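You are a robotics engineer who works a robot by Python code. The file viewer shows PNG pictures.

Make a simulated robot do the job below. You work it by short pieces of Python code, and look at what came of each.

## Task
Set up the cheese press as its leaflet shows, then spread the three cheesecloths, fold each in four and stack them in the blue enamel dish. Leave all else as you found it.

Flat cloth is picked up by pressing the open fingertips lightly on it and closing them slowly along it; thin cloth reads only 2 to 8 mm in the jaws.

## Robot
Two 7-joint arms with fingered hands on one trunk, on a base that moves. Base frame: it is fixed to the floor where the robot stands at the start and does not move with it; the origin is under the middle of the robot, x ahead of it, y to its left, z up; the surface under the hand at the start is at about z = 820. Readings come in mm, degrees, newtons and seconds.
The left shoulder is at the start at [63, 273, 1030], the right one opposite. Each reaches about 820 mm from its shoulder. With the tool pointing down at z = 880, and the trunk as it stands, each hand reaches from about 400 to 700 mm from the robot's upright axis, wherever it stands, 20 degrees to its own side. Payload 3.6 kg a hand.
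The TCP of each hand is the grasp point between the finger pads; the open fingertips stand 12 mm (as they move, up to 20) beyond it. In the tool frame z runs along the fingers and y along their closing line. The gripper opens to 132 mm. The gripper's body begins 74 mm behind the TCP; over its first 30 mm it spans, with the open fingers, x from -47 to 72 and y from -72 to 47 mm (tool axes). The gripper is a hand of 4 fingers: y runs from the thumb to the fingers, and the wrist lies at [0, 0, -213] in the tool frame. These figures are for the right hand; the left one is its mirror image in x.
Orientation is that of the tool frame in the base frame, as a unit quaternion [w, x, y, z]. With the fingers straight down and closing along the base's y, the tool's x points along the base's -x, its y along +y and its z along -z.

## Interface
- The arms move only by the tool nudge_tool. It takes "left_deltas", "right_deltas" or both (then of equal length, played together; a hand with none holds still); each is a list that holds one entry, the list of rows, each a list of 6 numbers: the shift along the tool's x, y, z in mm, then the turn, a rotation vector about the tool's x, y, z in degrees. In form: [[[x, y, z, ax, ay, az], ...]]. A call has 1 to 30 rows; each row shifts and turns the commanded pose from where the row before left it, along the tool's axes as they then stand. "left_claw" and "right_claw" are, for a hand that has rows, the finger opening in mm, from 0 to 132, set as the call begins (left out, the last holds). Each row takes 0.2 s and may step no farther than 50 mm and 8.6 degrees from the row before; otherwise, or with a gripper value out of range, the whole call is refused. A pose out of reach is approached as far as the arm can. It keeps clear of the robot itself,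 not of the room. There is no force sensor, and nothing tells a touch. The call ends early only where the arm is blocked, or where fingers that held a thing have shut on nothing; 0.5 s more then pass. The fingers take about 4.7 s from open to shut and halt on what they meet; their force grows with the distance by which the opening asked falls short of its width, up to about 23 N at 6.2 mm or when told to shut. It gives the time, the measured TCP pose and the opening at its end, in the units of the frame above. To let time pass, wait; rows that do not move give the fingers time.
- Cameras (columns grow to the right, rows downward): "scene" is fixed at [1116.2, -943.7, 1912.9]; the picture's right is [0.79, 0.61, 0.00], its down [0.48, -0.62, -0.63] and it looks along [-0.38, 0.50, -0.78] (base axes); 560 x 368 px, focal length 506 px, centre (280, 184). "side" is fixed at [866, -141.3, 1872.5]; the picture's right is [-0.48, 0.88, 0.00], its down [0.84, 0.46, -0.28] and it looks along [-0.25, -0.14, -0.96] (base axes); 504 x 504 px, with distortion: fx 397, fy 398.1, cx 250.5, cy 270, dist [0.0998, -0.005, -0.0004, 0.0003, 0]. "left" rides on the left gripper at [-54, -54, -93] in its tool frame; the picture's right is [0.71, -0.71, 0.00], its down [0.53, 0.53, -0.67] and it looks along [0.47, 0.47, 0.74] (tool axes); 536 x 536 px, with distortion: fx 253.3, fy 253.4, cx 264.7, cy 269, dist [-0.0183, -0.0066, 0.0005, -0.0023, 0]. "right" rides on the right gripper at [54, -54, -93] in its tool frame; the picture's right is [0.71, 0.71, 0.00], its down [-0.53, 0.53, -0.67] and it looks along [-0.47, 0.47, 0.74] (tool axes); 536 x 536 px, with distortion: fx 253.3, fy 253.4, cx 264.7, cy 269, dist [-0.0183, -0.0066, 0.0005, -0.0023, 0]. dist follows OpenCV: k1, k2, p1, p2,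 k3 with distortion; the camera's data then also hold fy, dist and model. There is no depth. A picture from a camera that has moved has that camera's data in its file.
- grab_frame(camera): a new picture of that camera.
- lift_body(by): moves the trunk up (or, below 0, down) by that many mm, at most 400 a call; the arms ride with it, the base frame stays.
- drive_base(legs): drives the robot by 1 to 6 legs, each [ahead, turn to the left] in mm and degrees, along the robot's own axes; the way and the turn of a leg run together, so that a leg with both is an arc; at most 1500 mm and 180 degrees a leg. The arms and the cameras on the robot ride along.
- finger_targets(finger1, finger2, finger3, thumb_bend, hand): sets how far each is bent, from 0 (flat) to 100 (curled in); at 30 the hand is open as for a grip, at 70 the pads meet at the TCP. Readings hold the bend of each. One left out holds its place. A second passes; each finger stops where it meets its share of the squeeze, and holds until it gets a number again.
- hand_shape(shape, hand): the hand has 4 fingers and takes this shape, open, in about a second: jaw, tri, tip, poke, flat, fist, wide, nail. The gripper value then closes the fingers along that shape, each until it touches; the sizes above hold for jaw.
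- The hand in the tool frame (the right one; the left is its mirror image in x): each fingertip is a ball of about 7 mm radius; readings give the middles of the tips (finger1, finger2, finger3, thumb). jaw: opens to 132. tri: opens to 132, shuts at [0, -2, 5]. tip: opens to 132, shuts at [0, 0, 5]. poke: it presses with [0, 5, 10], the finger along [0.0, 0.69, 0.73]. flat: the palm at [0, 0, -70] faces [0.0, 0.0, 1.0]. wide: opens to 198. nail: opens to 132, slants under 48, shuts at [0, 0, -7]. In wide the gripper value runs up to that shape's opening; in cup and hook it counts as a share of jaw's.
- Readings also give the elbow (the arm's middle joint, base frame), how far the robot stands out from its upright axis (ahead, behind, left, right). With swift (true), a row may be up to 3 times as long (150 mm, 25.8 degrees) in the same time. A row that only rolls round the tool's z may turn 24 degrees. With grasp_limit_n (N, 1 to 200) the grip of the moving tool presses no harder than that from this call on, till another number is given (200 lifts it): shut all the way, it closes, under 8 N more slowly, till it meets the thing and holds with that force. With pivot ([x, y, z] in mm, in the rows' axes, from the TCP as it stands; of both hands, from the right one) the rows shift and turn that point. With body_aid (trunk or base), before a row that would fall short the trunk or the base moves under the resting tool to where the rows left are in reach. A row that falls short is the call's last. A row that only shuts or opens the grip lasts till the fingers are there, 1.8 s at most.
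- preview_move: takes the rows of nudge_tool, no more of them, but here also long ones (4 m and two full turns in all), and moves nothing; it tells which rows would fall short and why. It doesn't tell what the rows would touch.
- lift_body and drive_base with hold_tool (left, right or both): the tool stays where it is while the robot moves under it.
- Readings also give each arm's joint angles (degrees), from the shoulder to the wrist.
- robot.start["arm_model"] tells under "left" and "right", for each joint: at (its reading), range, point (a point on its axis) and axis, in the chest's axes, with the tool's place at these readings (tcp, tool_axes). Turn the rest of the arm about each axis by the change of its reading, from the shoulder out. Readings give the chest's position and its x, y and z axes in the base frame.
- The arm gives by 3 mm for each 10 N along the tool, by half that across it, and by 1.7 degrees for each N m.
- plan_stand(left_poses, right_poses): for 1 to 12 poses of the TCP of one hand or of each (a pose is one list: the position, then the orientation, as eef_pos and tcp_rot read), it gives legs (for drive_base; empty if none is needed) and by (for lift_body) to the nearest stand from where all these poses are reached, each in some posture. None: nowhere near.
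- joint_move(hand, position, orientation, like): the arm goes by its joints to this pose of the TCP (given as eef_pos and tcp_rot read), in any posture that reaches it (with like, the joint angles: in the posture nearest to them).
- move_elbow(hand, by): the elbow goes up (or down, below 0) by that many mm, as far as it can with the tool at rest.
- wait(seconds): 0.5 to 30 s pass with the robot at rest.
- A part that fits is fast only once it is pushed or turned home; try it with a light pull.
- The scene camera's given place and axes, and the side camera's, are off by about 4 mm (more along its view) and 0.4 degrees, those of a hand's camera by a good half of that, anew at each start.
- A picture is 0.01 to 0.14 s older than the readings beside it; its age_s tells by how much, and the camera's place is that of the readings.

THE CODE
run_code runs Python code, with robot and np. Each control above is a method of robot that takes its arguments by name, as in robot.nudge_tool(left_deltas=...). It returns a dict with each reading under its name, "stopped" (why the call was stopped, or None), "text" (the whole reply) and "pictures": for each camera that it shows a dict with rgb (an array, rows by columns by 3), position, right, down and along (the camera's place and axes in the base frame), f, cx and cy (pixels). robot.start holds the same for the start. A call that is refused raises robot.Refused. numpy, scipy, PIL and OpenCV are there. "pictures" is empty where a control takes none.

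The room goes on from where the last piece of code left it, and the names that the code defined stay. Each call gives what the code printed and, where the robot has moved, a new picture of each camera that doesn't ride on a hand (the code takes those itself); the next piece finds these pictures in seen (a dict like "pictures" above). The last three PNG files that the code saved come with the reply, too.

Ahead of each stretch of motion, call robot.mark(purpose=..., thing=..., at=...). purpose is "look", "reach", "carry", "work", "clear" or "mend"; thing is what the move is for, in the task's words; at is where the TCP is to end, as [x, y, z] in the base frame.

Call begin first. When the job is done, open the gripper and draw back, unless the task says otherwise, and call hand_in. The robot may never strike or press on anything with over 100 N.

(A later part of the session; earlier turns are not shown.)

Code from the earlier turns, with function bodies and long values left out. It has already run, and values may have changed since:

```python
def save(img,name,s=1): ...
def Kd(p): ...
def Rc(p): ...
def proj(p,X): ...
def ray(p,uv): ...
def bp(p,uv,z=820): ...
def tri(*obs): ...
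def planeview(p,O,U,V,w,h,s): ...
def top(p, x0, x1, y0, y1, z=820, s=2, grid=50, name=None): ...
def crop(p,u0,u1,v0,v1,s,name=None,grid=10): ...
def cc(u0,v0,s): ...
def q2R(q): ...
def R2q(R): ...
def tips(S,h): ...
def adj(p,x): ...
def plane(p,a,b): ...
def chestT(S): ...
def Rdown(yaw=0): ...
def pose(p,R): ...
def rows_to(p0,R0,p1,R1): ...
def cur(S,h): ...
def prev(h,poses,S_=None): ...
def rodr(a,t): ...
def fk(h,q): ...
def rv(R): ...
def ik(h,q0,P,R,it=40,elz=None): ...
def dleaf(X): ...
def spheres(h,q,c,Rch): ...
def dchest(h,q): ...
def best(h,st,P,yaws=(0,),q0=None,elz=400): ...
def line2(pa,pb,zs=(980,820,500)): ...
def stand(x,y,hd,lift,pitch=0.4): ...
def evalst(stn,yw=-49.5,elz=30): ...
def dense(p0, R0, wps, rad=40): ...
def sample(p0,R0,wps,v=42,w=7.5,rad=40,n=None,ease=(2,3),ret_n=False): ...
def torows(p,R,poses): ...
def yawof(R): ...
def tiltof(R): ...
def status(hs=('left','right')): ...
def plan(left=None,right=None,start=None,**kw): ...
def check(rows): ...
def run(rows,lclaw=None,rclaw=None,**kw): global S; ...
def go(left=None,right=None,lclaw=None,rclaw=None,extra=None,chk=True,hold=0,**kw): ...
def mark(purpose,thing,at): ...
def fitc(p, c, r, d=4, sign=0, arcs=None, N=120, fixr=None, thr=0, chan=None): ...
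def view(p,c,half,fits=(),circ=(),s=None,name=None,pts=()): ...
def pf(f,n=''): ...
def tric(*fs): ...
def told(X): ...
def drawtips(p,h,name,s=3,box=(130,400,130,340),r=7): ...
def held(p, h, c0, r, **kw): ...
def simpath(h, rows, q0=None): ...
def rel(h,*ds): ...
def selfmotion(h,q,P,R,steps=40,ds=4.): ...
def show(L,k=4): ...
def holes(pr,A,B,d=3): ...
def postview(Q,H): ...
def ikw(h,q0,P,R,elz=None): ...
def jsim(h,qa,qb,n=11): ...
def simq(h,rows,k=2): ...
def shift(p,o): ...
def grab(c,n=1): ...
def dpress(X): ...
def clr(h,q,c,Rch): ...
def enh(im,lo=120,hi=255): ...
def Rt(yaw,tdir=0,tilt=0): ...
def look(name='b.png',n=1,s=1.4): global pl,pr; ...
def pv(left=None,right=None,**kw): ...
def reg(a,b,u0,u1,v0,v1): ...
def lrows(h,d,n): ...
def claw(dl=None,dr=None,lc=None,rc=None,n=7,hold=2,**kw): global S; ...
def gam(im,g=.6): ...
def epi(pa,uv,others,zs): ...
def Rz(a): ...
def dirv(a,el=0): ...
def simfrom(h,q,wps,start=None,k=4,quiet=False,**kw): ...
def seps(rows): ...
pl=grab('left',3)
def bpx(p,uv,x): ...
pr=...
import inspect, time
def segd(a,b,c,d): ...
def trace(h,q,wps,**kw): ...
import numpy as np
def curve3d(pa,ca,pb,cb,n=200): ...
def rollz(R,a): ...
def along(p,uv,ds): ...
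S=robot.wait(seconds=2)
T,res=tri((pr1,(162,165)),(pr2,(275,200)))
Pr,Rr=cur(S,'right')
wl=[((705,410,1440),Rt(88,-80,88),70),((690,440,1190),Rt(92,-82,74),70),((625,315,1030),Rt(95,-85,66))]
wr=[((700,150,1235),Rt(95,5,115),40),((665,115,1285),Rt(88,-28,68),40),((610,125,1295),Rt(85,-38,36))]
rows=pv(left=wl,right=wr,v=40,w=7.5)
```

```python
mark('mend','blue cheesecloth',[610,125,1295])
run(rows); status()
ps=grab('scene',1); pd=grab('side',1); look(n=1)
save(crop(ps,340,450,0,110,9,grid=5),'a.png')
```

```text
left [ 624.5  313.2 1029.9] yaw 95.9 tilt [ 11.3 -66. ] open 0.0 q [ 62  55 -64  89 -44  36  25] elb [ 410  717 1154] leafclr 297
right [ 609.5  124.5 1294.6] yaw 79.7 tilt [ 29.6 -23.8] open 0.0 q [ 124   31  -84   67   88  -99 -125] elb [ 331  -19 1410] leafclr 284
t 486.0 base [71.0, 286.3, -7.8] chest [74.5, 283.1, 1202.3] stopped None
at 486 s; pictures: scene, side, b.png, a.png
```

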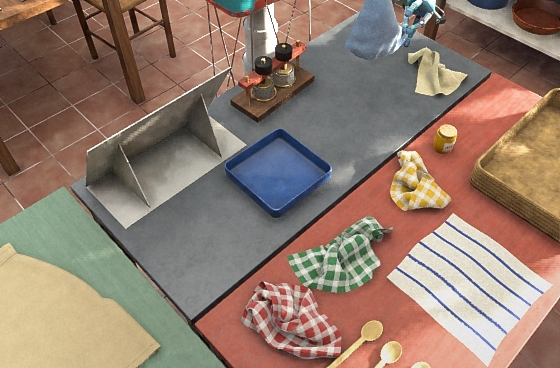

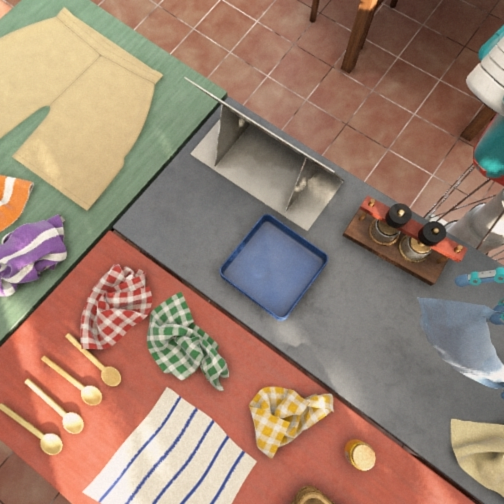

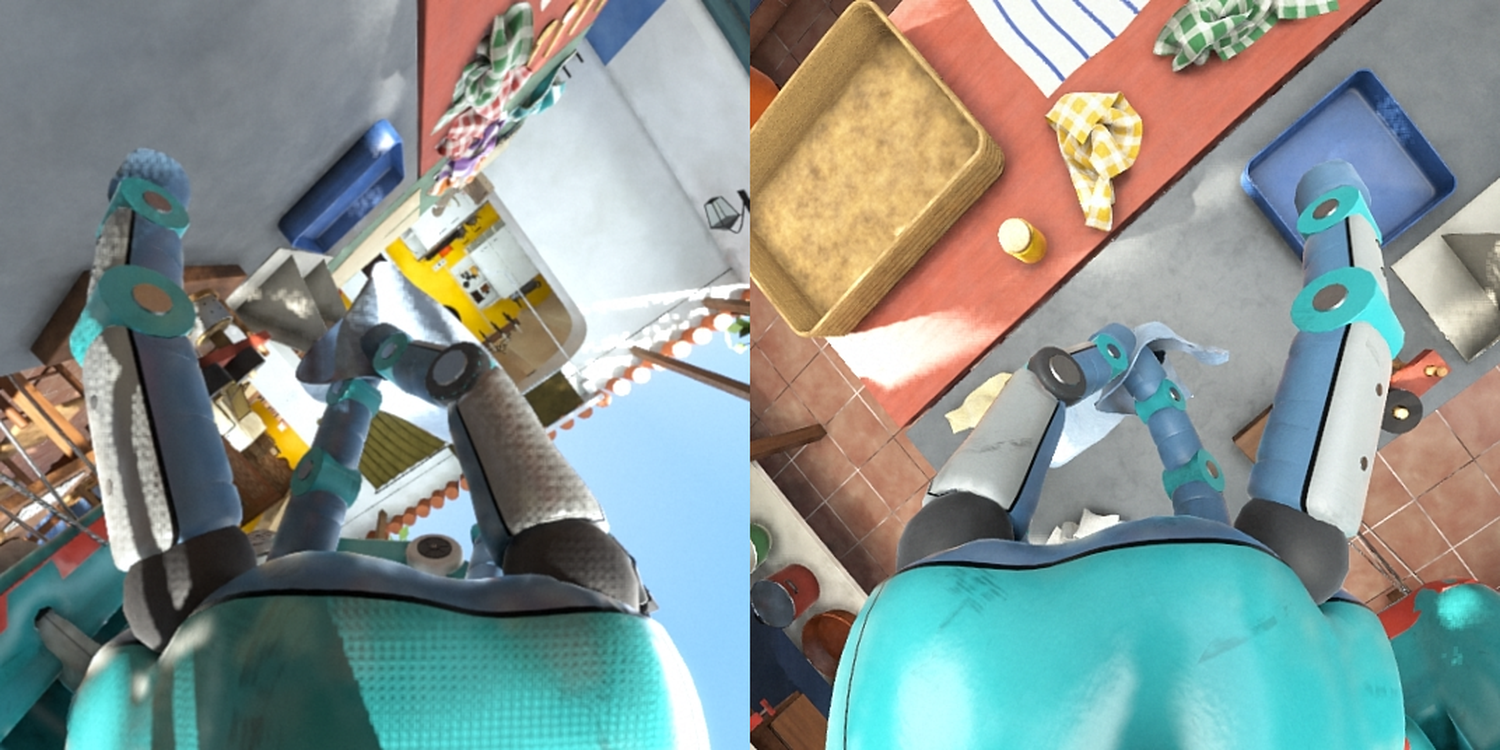

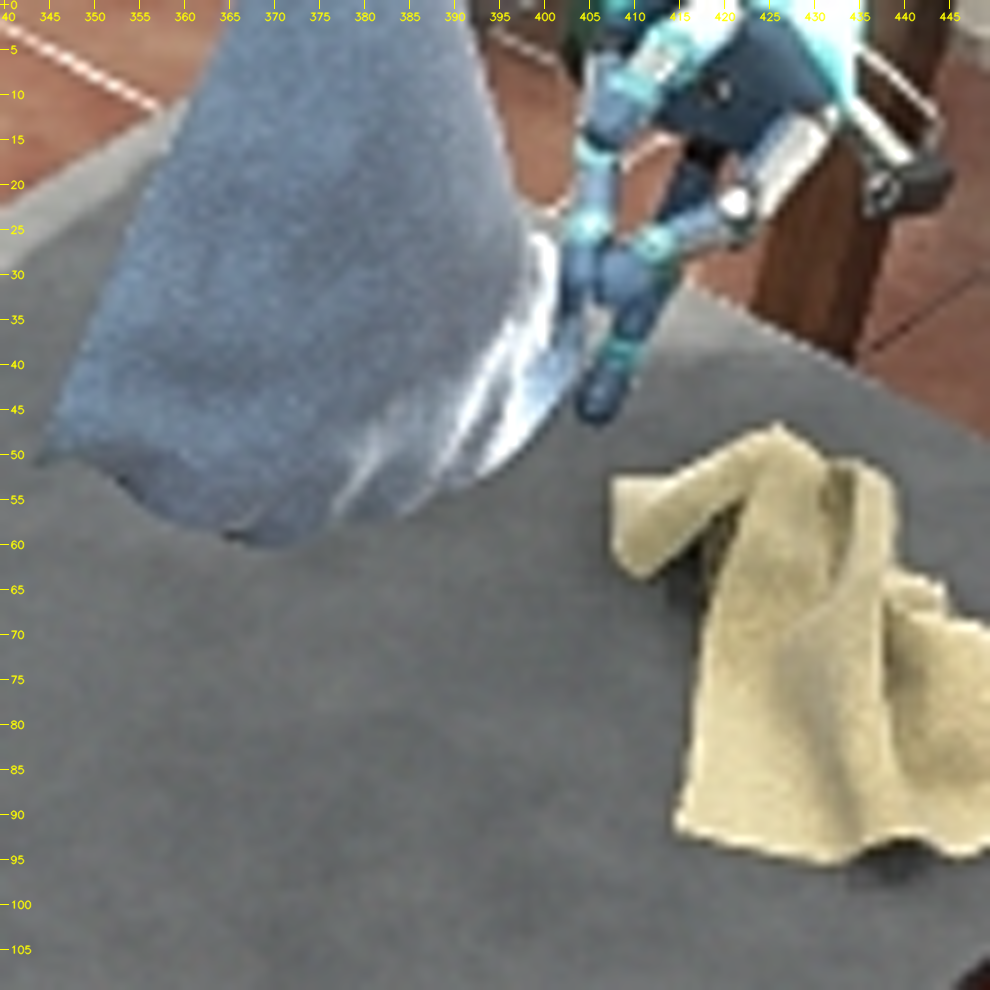

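```python
claw([0,0,0],None,46,None,n=1,hold=0)
S=robot.wait(seconds=3)
status()
ps=grab('scene',1); pd=grab('side',1); look(n=1)
save(crop(ps,340,450,0,110,9,grid=5),'a.png')
save(crop(pl,150,400,130,380,4,grid=10),'c.png')
```

```text
left [ 624.6  313.4 1030.3] yaw 95.9 tilt [ 11.3 -66. ] open 46.7 q [ 62  55 -64  89 -44  36  25] elb [ 410  717 1154] leafclr 298
t 488.6 base [71.0, 286.3, -7.8] chest [74.5, 283.1, 1202.3] stopped None
left [ 624.6  313.4 1030.3] yaw 95.9 tilt [ 11.3 -66. ] open 46.7 q [ 62  55 -64  89 -44  36  25] elb [ 410  717 1154] leafclr 298
right [ 609.6  124.6 1294.9] yaw 79.6 tilt [ 29.7 -23.8] open 0.0 q [ 124   31  -84   67   88  -99 -125] elb [ 331  -19 1410] leafclr 283
t 491.7 base [71.0, 286.3, -7.8] chest [74.5, 283.1, 1202.3] stopped None
at 492 s; pictures: scene, side, b.png, a.png, c.png
```

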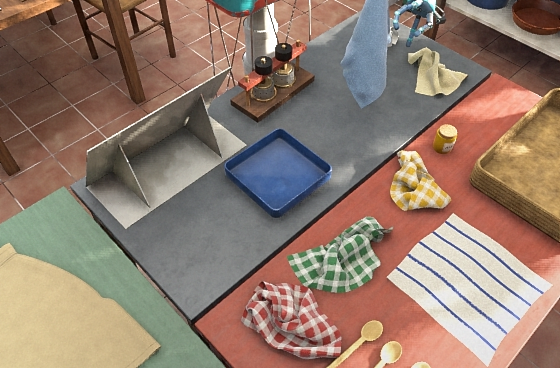

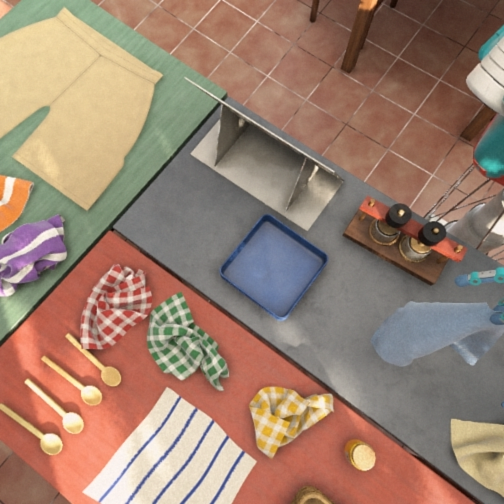

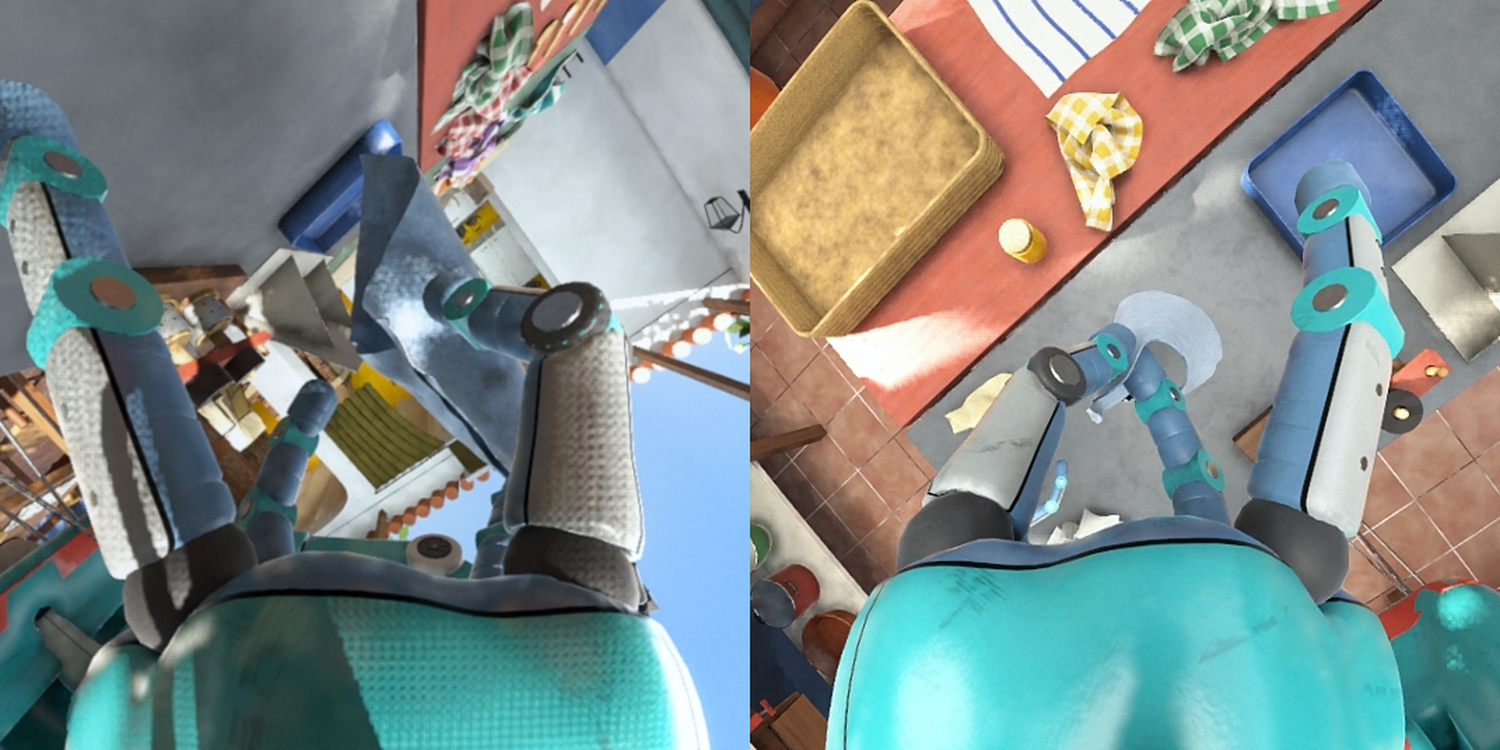

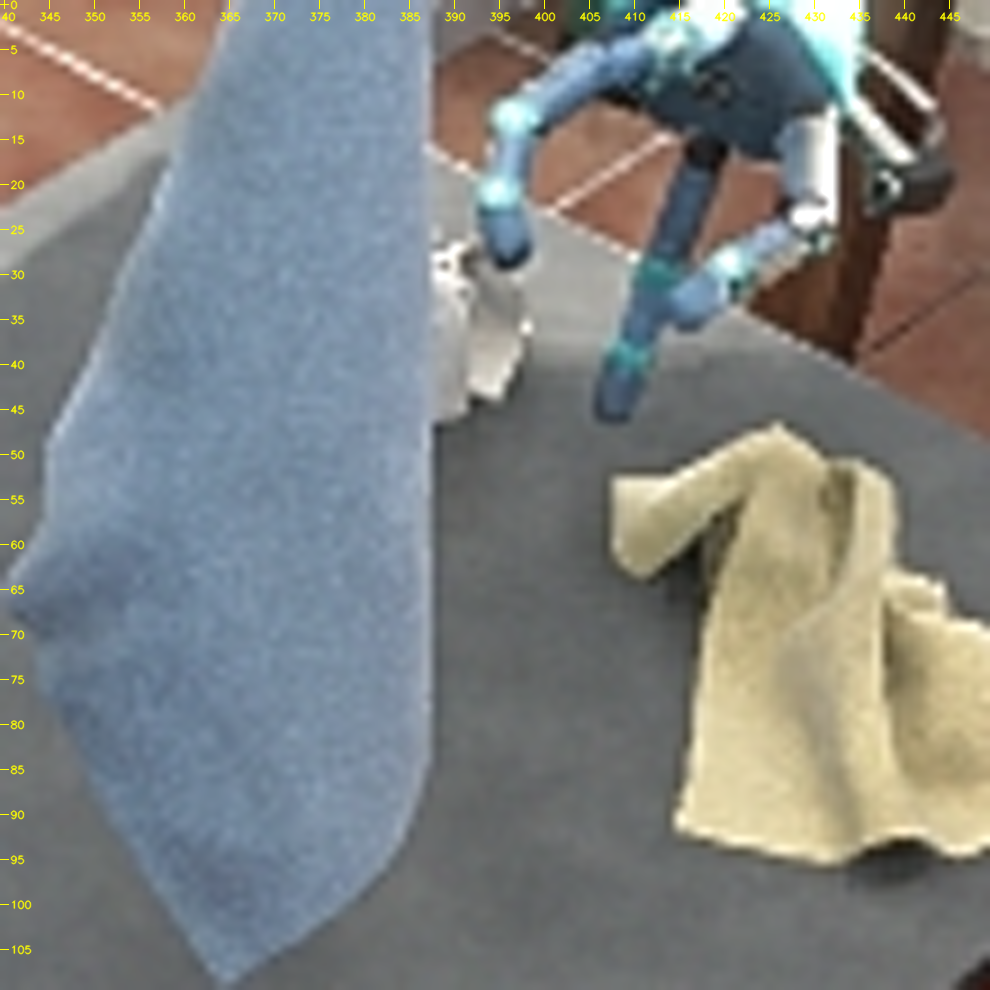

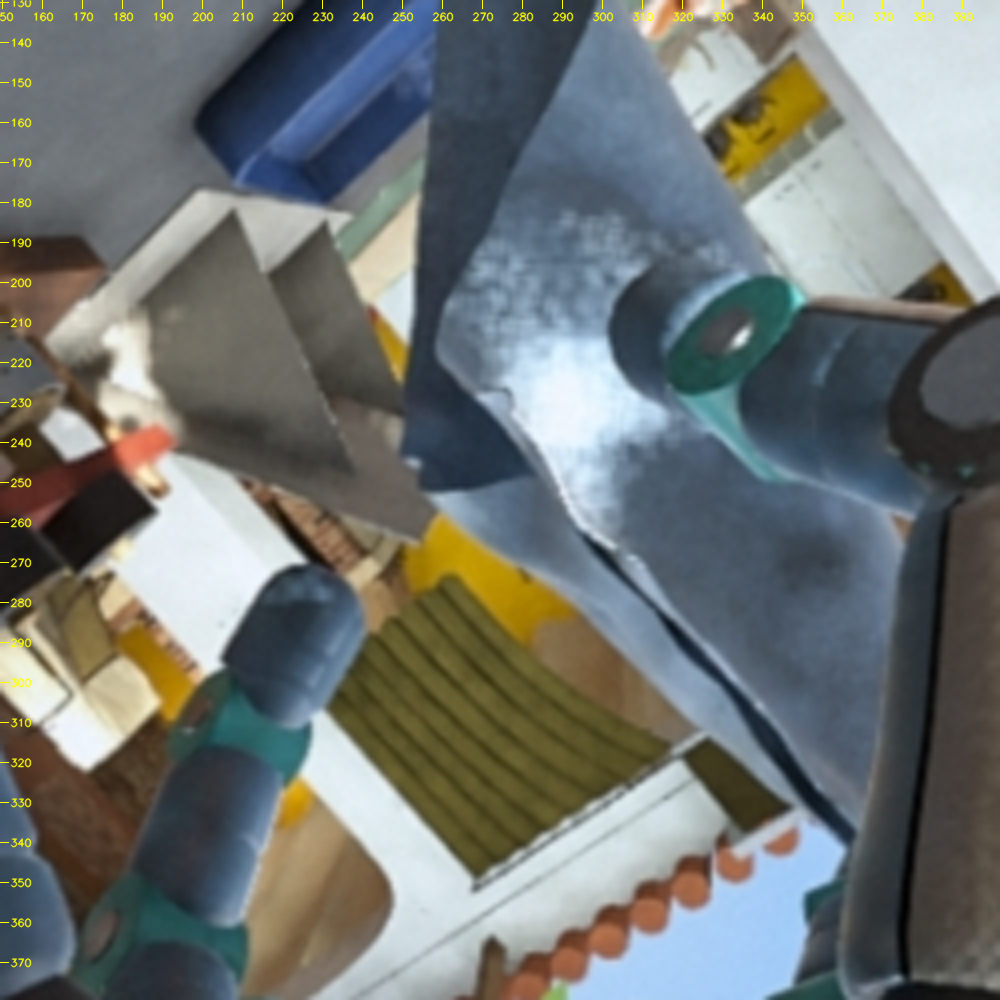

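```python
pd=grab('side',3); look(n=3)
save(crop(pd,430,504,300,390,11,grid=5),'a.png')
save(crop(pr,220,350,195,320,8,grid=5),'c.png')
Pr,Rr=cur(S,'right')
for X in along(pl,(259,215),(170,200,230,260,290)):
    print(np.round(X),round(np.linalg.norm(X-Pr)),np.round(proj(pd,X)),np.round(proj(pr,X)))
```

```text
[ 621.  261. 1012.] 314 [481. 376.] [227. 300.]
[ 613.  233. 1011.] 304 [468. 365.] [242. 291.]
[ 604.  204. 1009.] 296 [455. 354.] [257. 282.]
[ 596.  175. 1008.] 291 [442. 343.] [273. 273.]
[ 587.  146. 1007.] 290 [430. 333.] [289. 263.]
at 496 s; pictures: b.png, a.png, c.png
```

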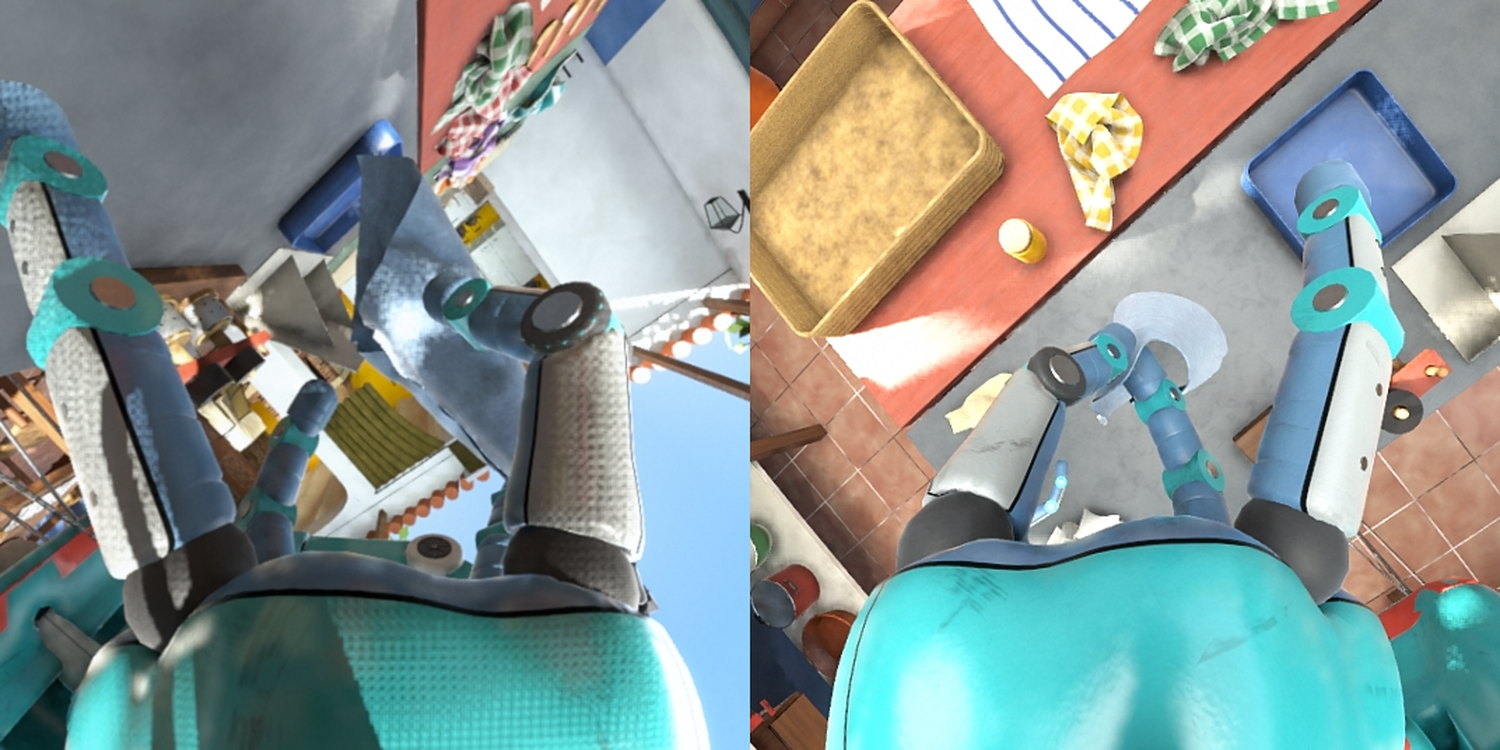

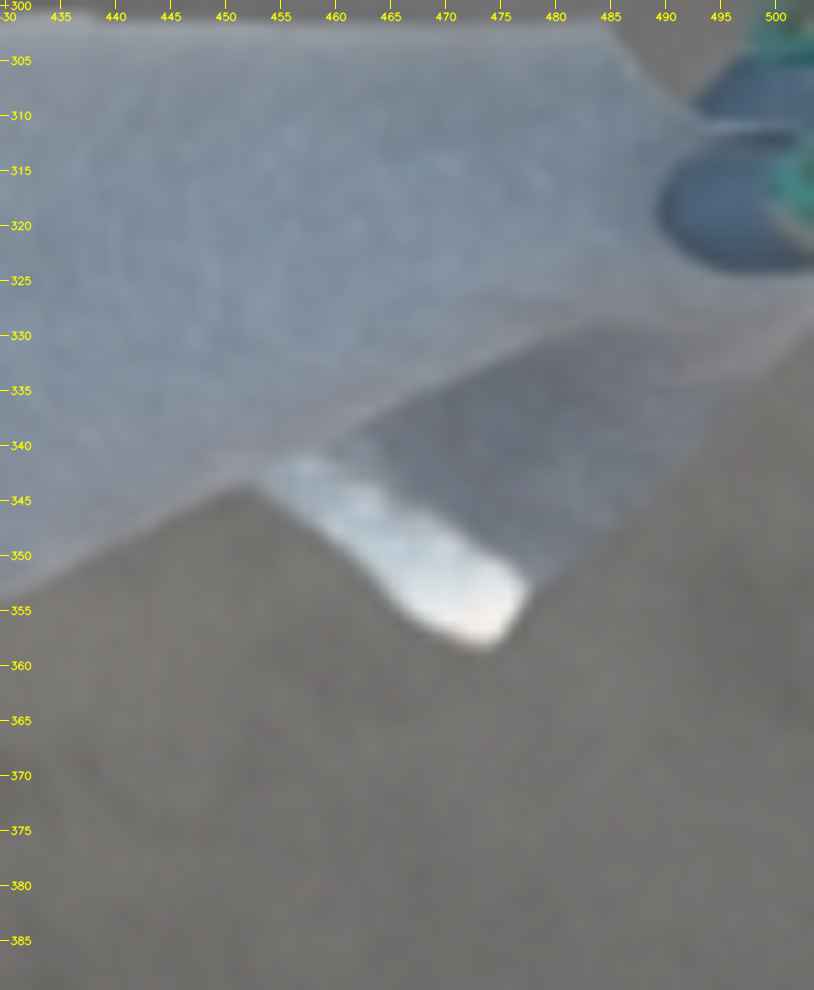

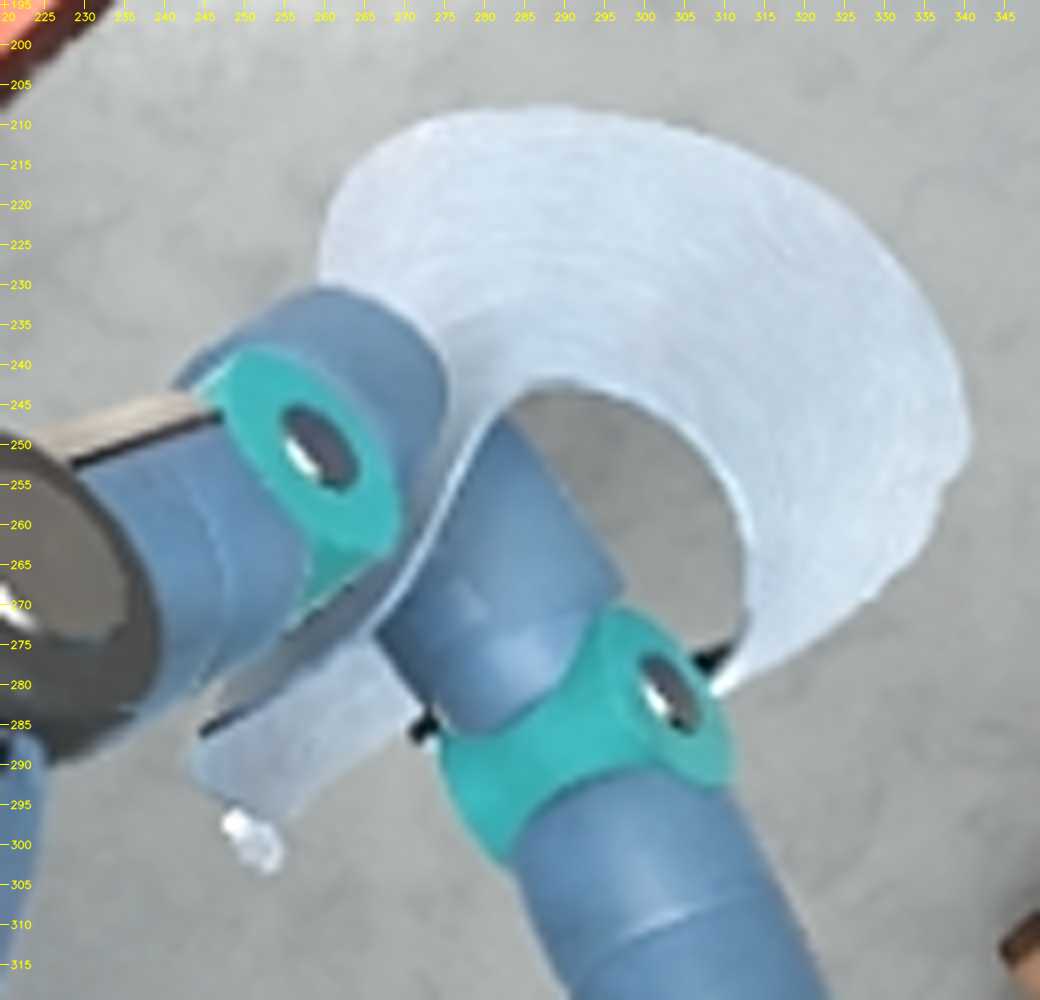

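```python
time.sleep(3)
pd=grab('side',2); look(n=2)
save(crop(pd,440,504,325,375,16,grid=5),'a.png')
save(crop(pl,230,350,150,300,7,grid=5),'c.png')
save(crop(pr,230,290,270,315,16,grid=5),'b.png')
```

```text
at 496 s; pictures: a.png, c.png, b.png
```

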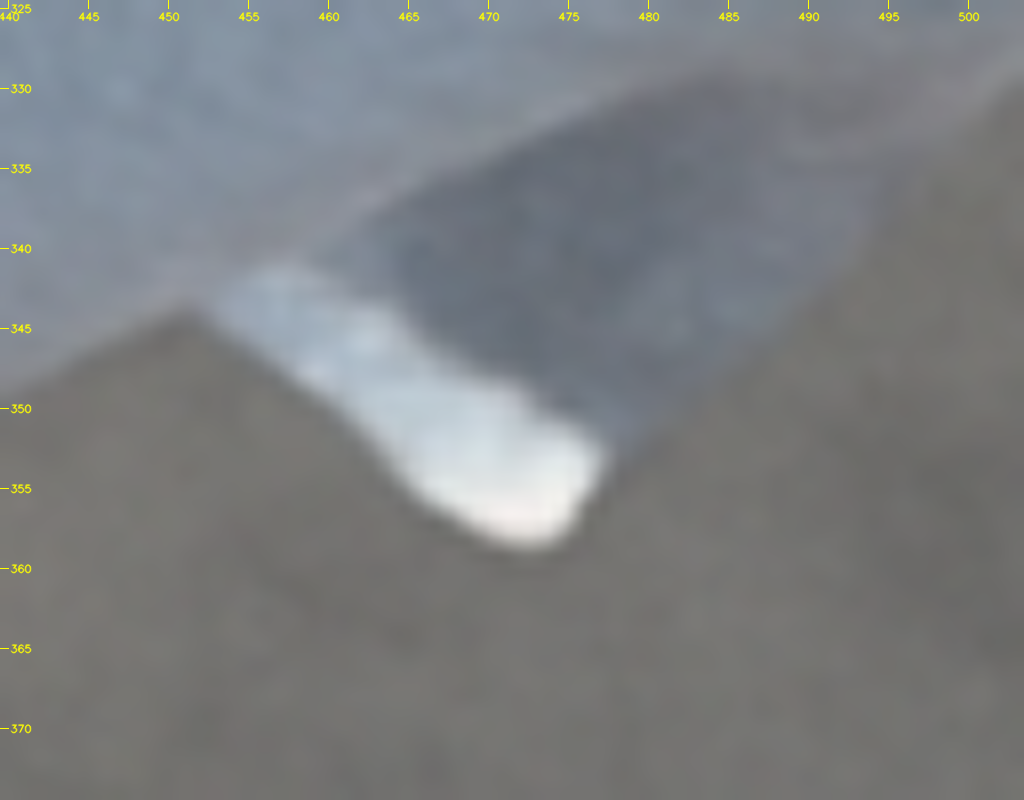

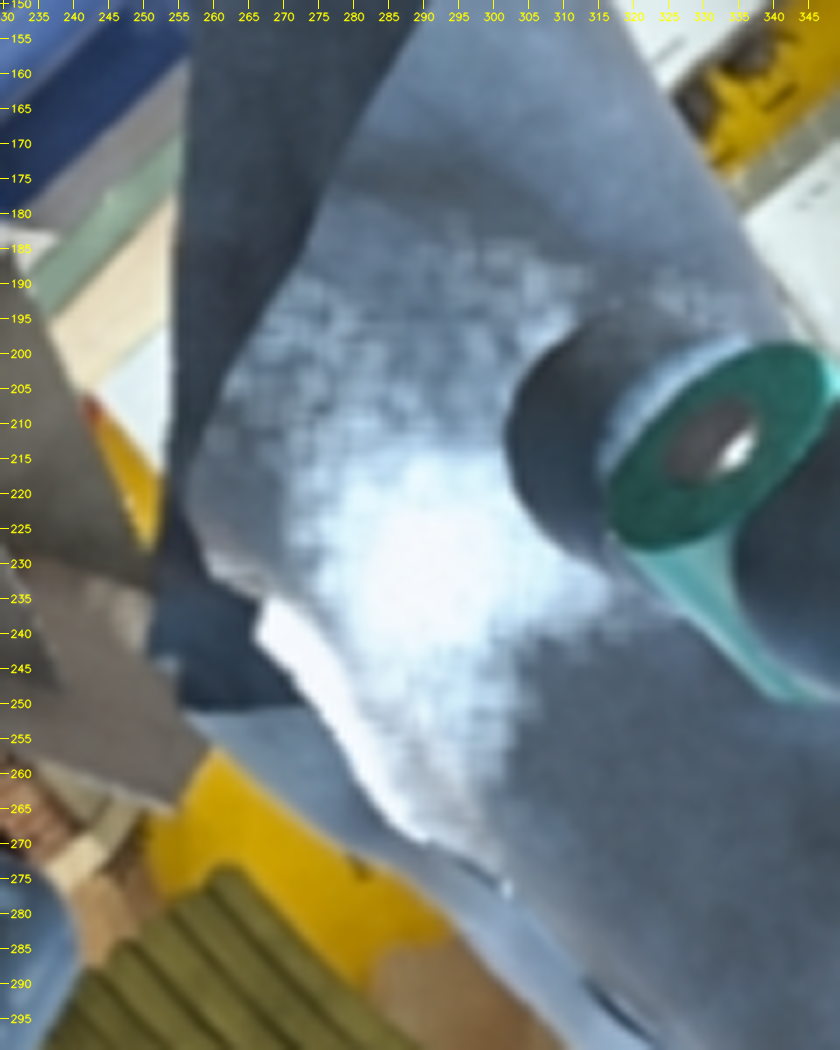

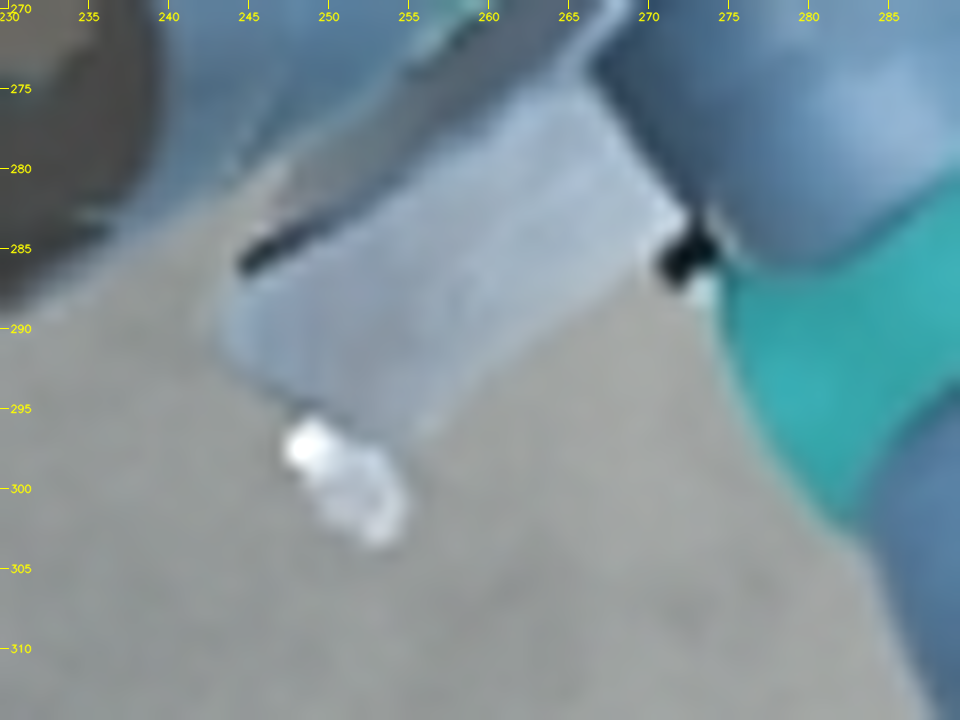

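```python
Cn,res=tri((pl,(266,239)),(pd,(473.5,358)),(pr,(253,303))); print(Cn,res,np.linalg.norm(Cn-Pr))
print('lower hem'); o=curve3d(pd,[(468,357),(464,354),(459,349),(453,344)],pl,[(266,239),(260,231),(256,220),(262,203),(272,186),(280,168),(290,150)],n=60)
print('upper hem'); o=curve3d(pd,[(477,354),(483,349),(490,343),(498,335)],pl,[(266,239),(274,250),(282,264),(290,270),(302,277),(315,291),(340,315),(360,340)],n=60)
pl1=pl
```

```text
[ 596.37334909  228.89123802 1028.87973023] [array([-5.9,  5.1]), array([-0.1, -2.1]), array([-4.3, -4.4])] 286.03914163693435
lower hem
(468, 357) [ 602.  223. 1022.] 0.0
(464, 354) [ 599.  215. 1021.] 0.0
(459, 349) [ 595.  203. 1022.] 0.0
(453, 344) [ 591.  190. 1021.] 0.1
upper hem
(477, 354) [ 598.  223. 1054.] 0.0
(483, 349) [ 601.  206. 1107.] 0.3
(490, 343) [ 600.  194. 1149.] 0.4
(498, 335) [ 595.  185. 1179.] 4.8
at 496 s; pictures: none, as the robot has not moved
```

```python
mark('reach','blue cheesecloth',[597,215,1040])
Rg=rollz(Rt(85,-95,80),-16)
G=np.array([597,215,1040.])
rows=pv(left=[(G-45*Rg[:,2],Rg)],v=20,w=6); simq('left',rows['left'],k=2)
run(rows); status(('left',))
time.sleep(1)
pd=grab('side',2); look(n=2)
save(crop(pl,190,380,130,340,4.8,grid=10),'c.png')
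```

```text
6 every row is in reach
[ 622  308 1032] [ 61  54 -63  88 -42  37  25] [ 411  713 1148] 294 0
[ 611  283 1040] [ 59  49 -60  84 -37  41  23] [ 415  694 1126] 278 0
[ 603  263 1047] [ 58  45 -58  81 -32  44  23] [ 417  678 1110] 264 0
[ 601  259 1048] [ 57  44 -57  80 -32  44  23] [ 418  675 1107] 261 0
left [ 600.7  259.6 1047.5] yaw 143.2 tilt [-26.7 -79.9] open 46.7 q [ 58  44 -57  81 -32  44  23] elb [ 417  676 1108] leafclr 261
t 497.1 base [71.0, 286.3, -7.8] chest [74.6, 283.0, 1202.3] stopped None
at 497 s; pictures: scene, side, b.png, c.png
```

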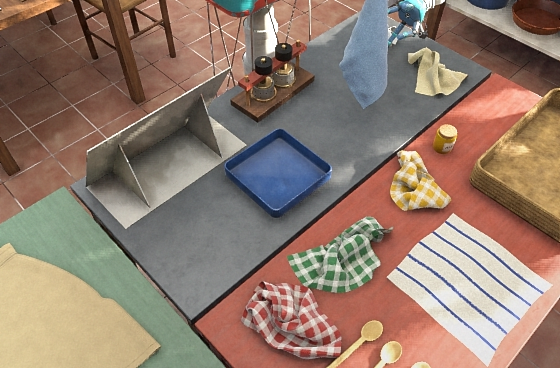

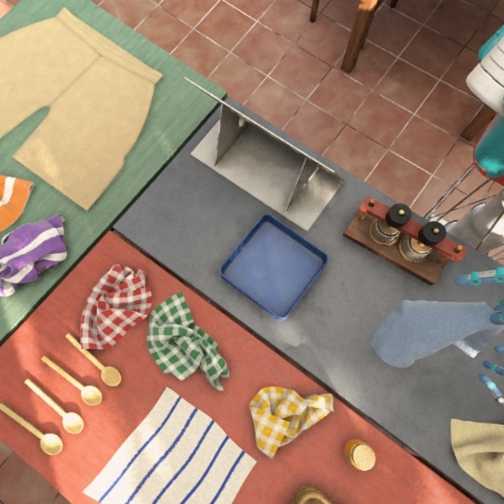

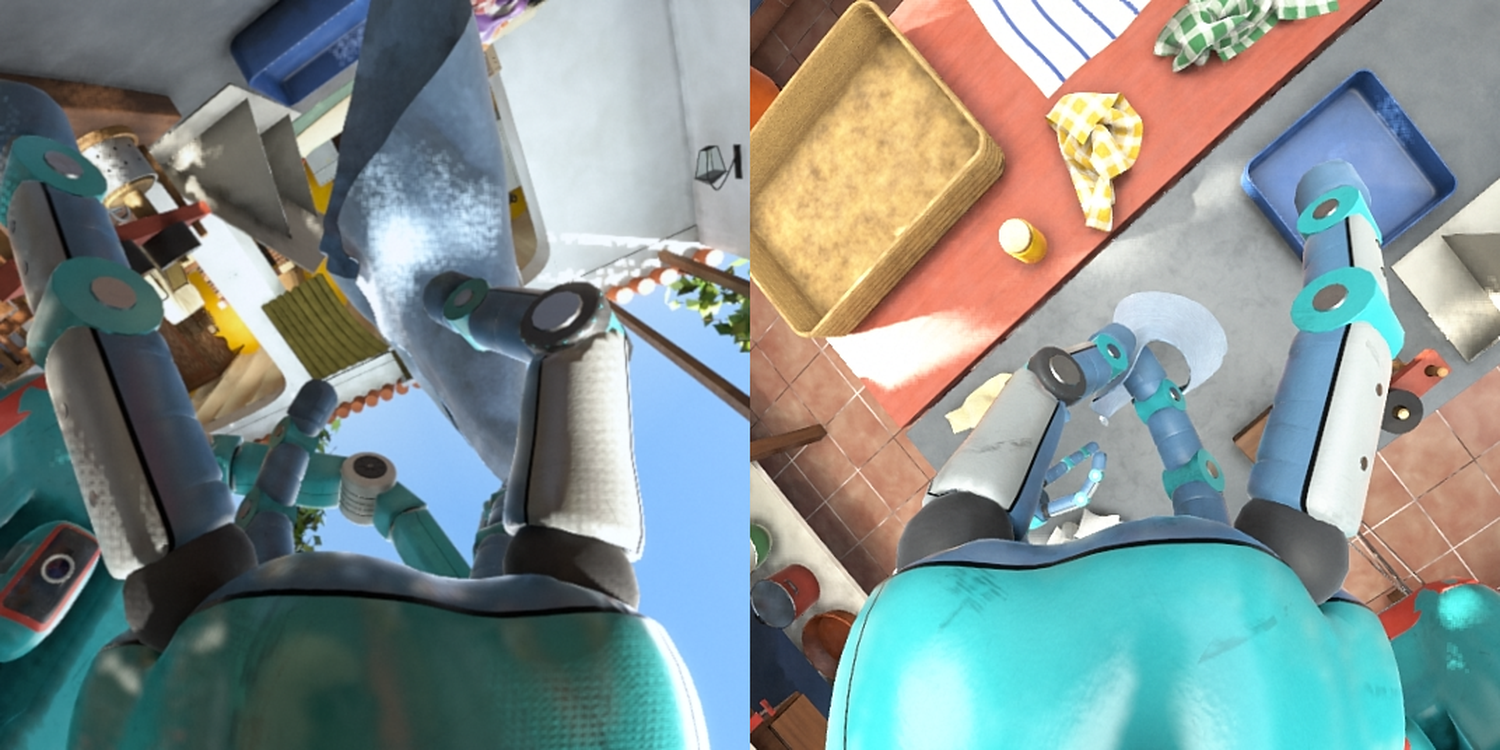

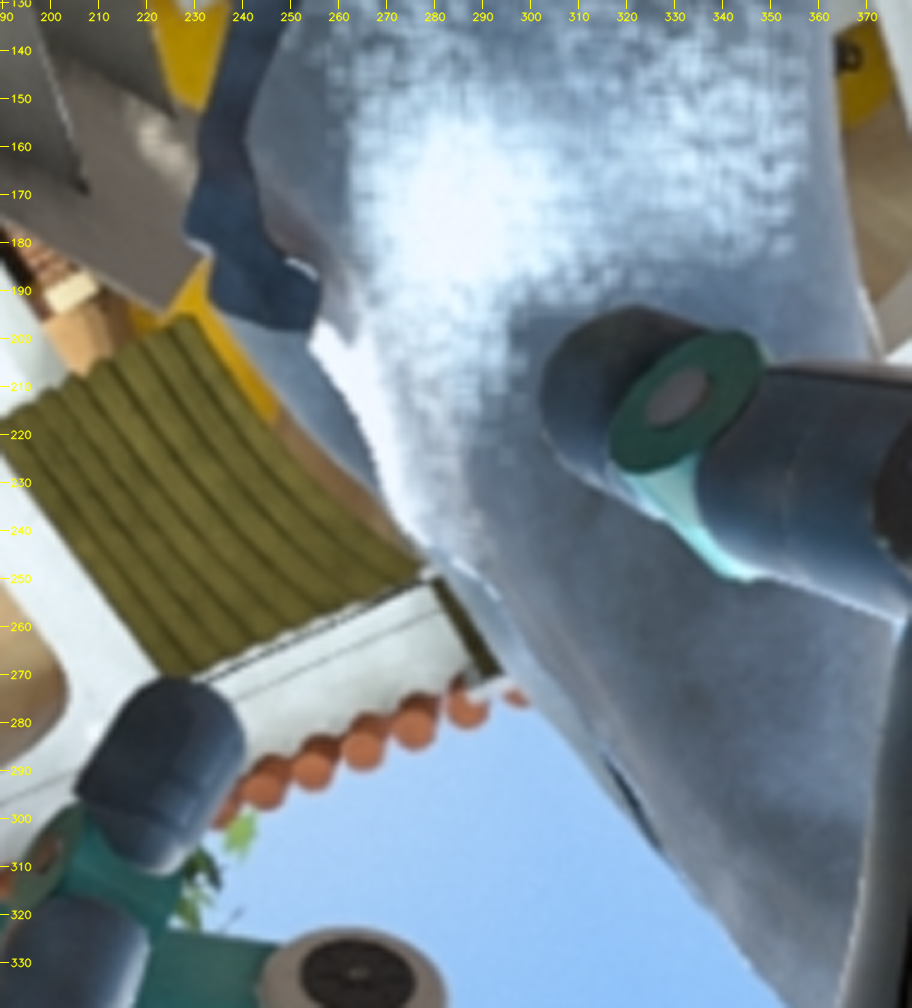

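```python
pl2=pl
C2,res=tri((pl1,(266,239)),(pl2,(253.5,201))); print(C2,res)
C3,res=tri((pl1,(266,239)),(pl2,(253.5,201)),(pd,(473.5,358))); print(C3,res)
print('lower'); o=curve3d(pl2,[(255,186),(247,180),(242,160),(248,135)],pl1,[(266,239),(267,234),(260,231),(256,220),(262,203),(272,186),(280,168)],n=60)
print('upper'); o=curve3d(pl2,[(262,213),(270,232),(280,245),(293,254)],pl1,[(266,239),(274,250),(282,264),(290,270),(302,277),(315,291)],n=60)
Pl,Rl=cur(S,'left'); print(np.round(Rl.T@(C2-Pl)),np.round(Rl.T@(C3-Pl)))
# where the side camera puts the told fingertips
print([np.round(proj(pd,t)) for t in tips(S,'left')])
save(crop(pd,440,504,325,410,11,grid=5),'a.png')
```

```text
[ 603.37804568  235.13139281 1028.08737604] [array([-2. ,  1.1]), array([ 3.3, -1.3])]
[ 601.12497277  229.94115079 1028.98811192] [array([-1.9,  2.1]), array([ 2.4, -1.4]), array([-0.3,  0.3])]
lower
(255, 186) [ 606.  236. 1021.] 0.0
(247, 180) [ 566.  122. 1034.] 2.5
(242, 160) [ 394. -412. 1054.] 0.0
(248, 135) [ 586.  125. 1001.] 0.6
upper
(262, 213) [ 556.  107. 1073.] 1.2
(270, 232) [ 595.  216. 1054.] 2.4
(280, 245) [ 610.  257. 1047.] 0.0
(293, 254) [ 606.  233. 1066.] 0.0
[-13.  -9.  27.] [-12.  -7.  32.]
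[array([486., 364.]), array([499., 351.]), array([514., 372.]), array([483., 377.])]
at 497 s; pictures: a.png
```

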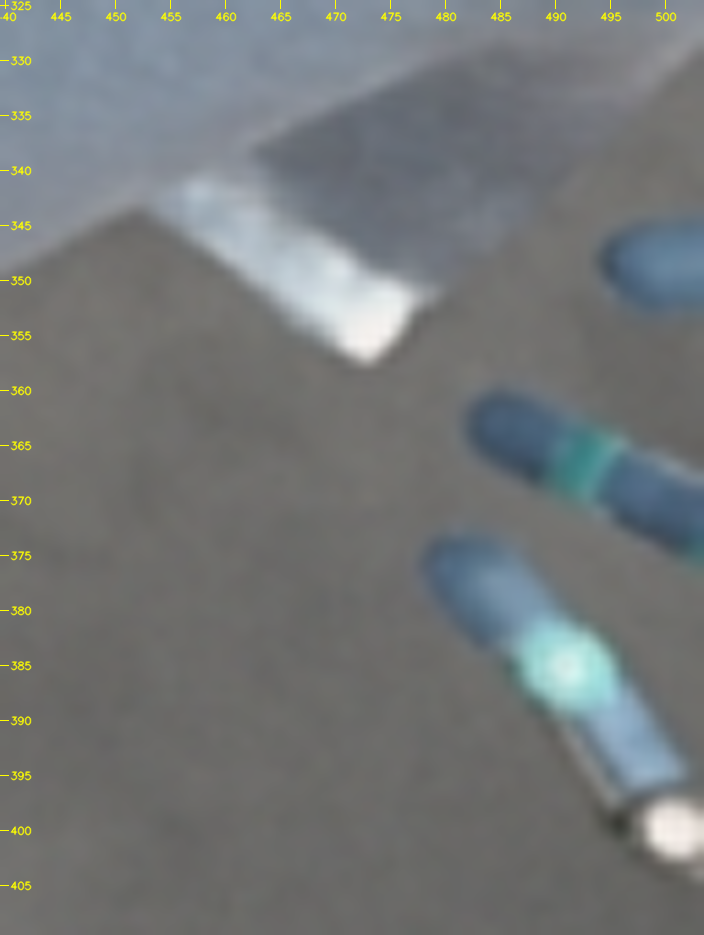

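```python
go(left=[((598.5,217,1039.5),None)],v=16)
time.sleep(1)
pd=grab('side',2); look(n=2)
save(crop(pl,190,380,130,340,4.8,grid=10),'c.png')
save(crop(pd,440,504,315,400,11,grid=5),'a.png')
Pl,Rl=cur(S,'left'); print(np.round(proj(pl,C3)),np.round(proj(pl,Pl+5*Rl[:,2])),np.round(proj(pd,Pl+5*Rl[:,2])))
```

```text
left [ 598.7  217.  1039.5] yaw 142.8 tilt [-26.2 -79.8] open 46.7 q [ 60  38 -59  78 -33  41  24] elb [ 427  644 1102] leafclr 234
t 498.6 base [71.0, 286.3, -7.8] chest [74.5, 283.1, 1202.3] stopped None
[250. 252.] [263. 251.] [467. 352.]
at 499 s; pictures: scene, side, b.png, c.png, a.png
```

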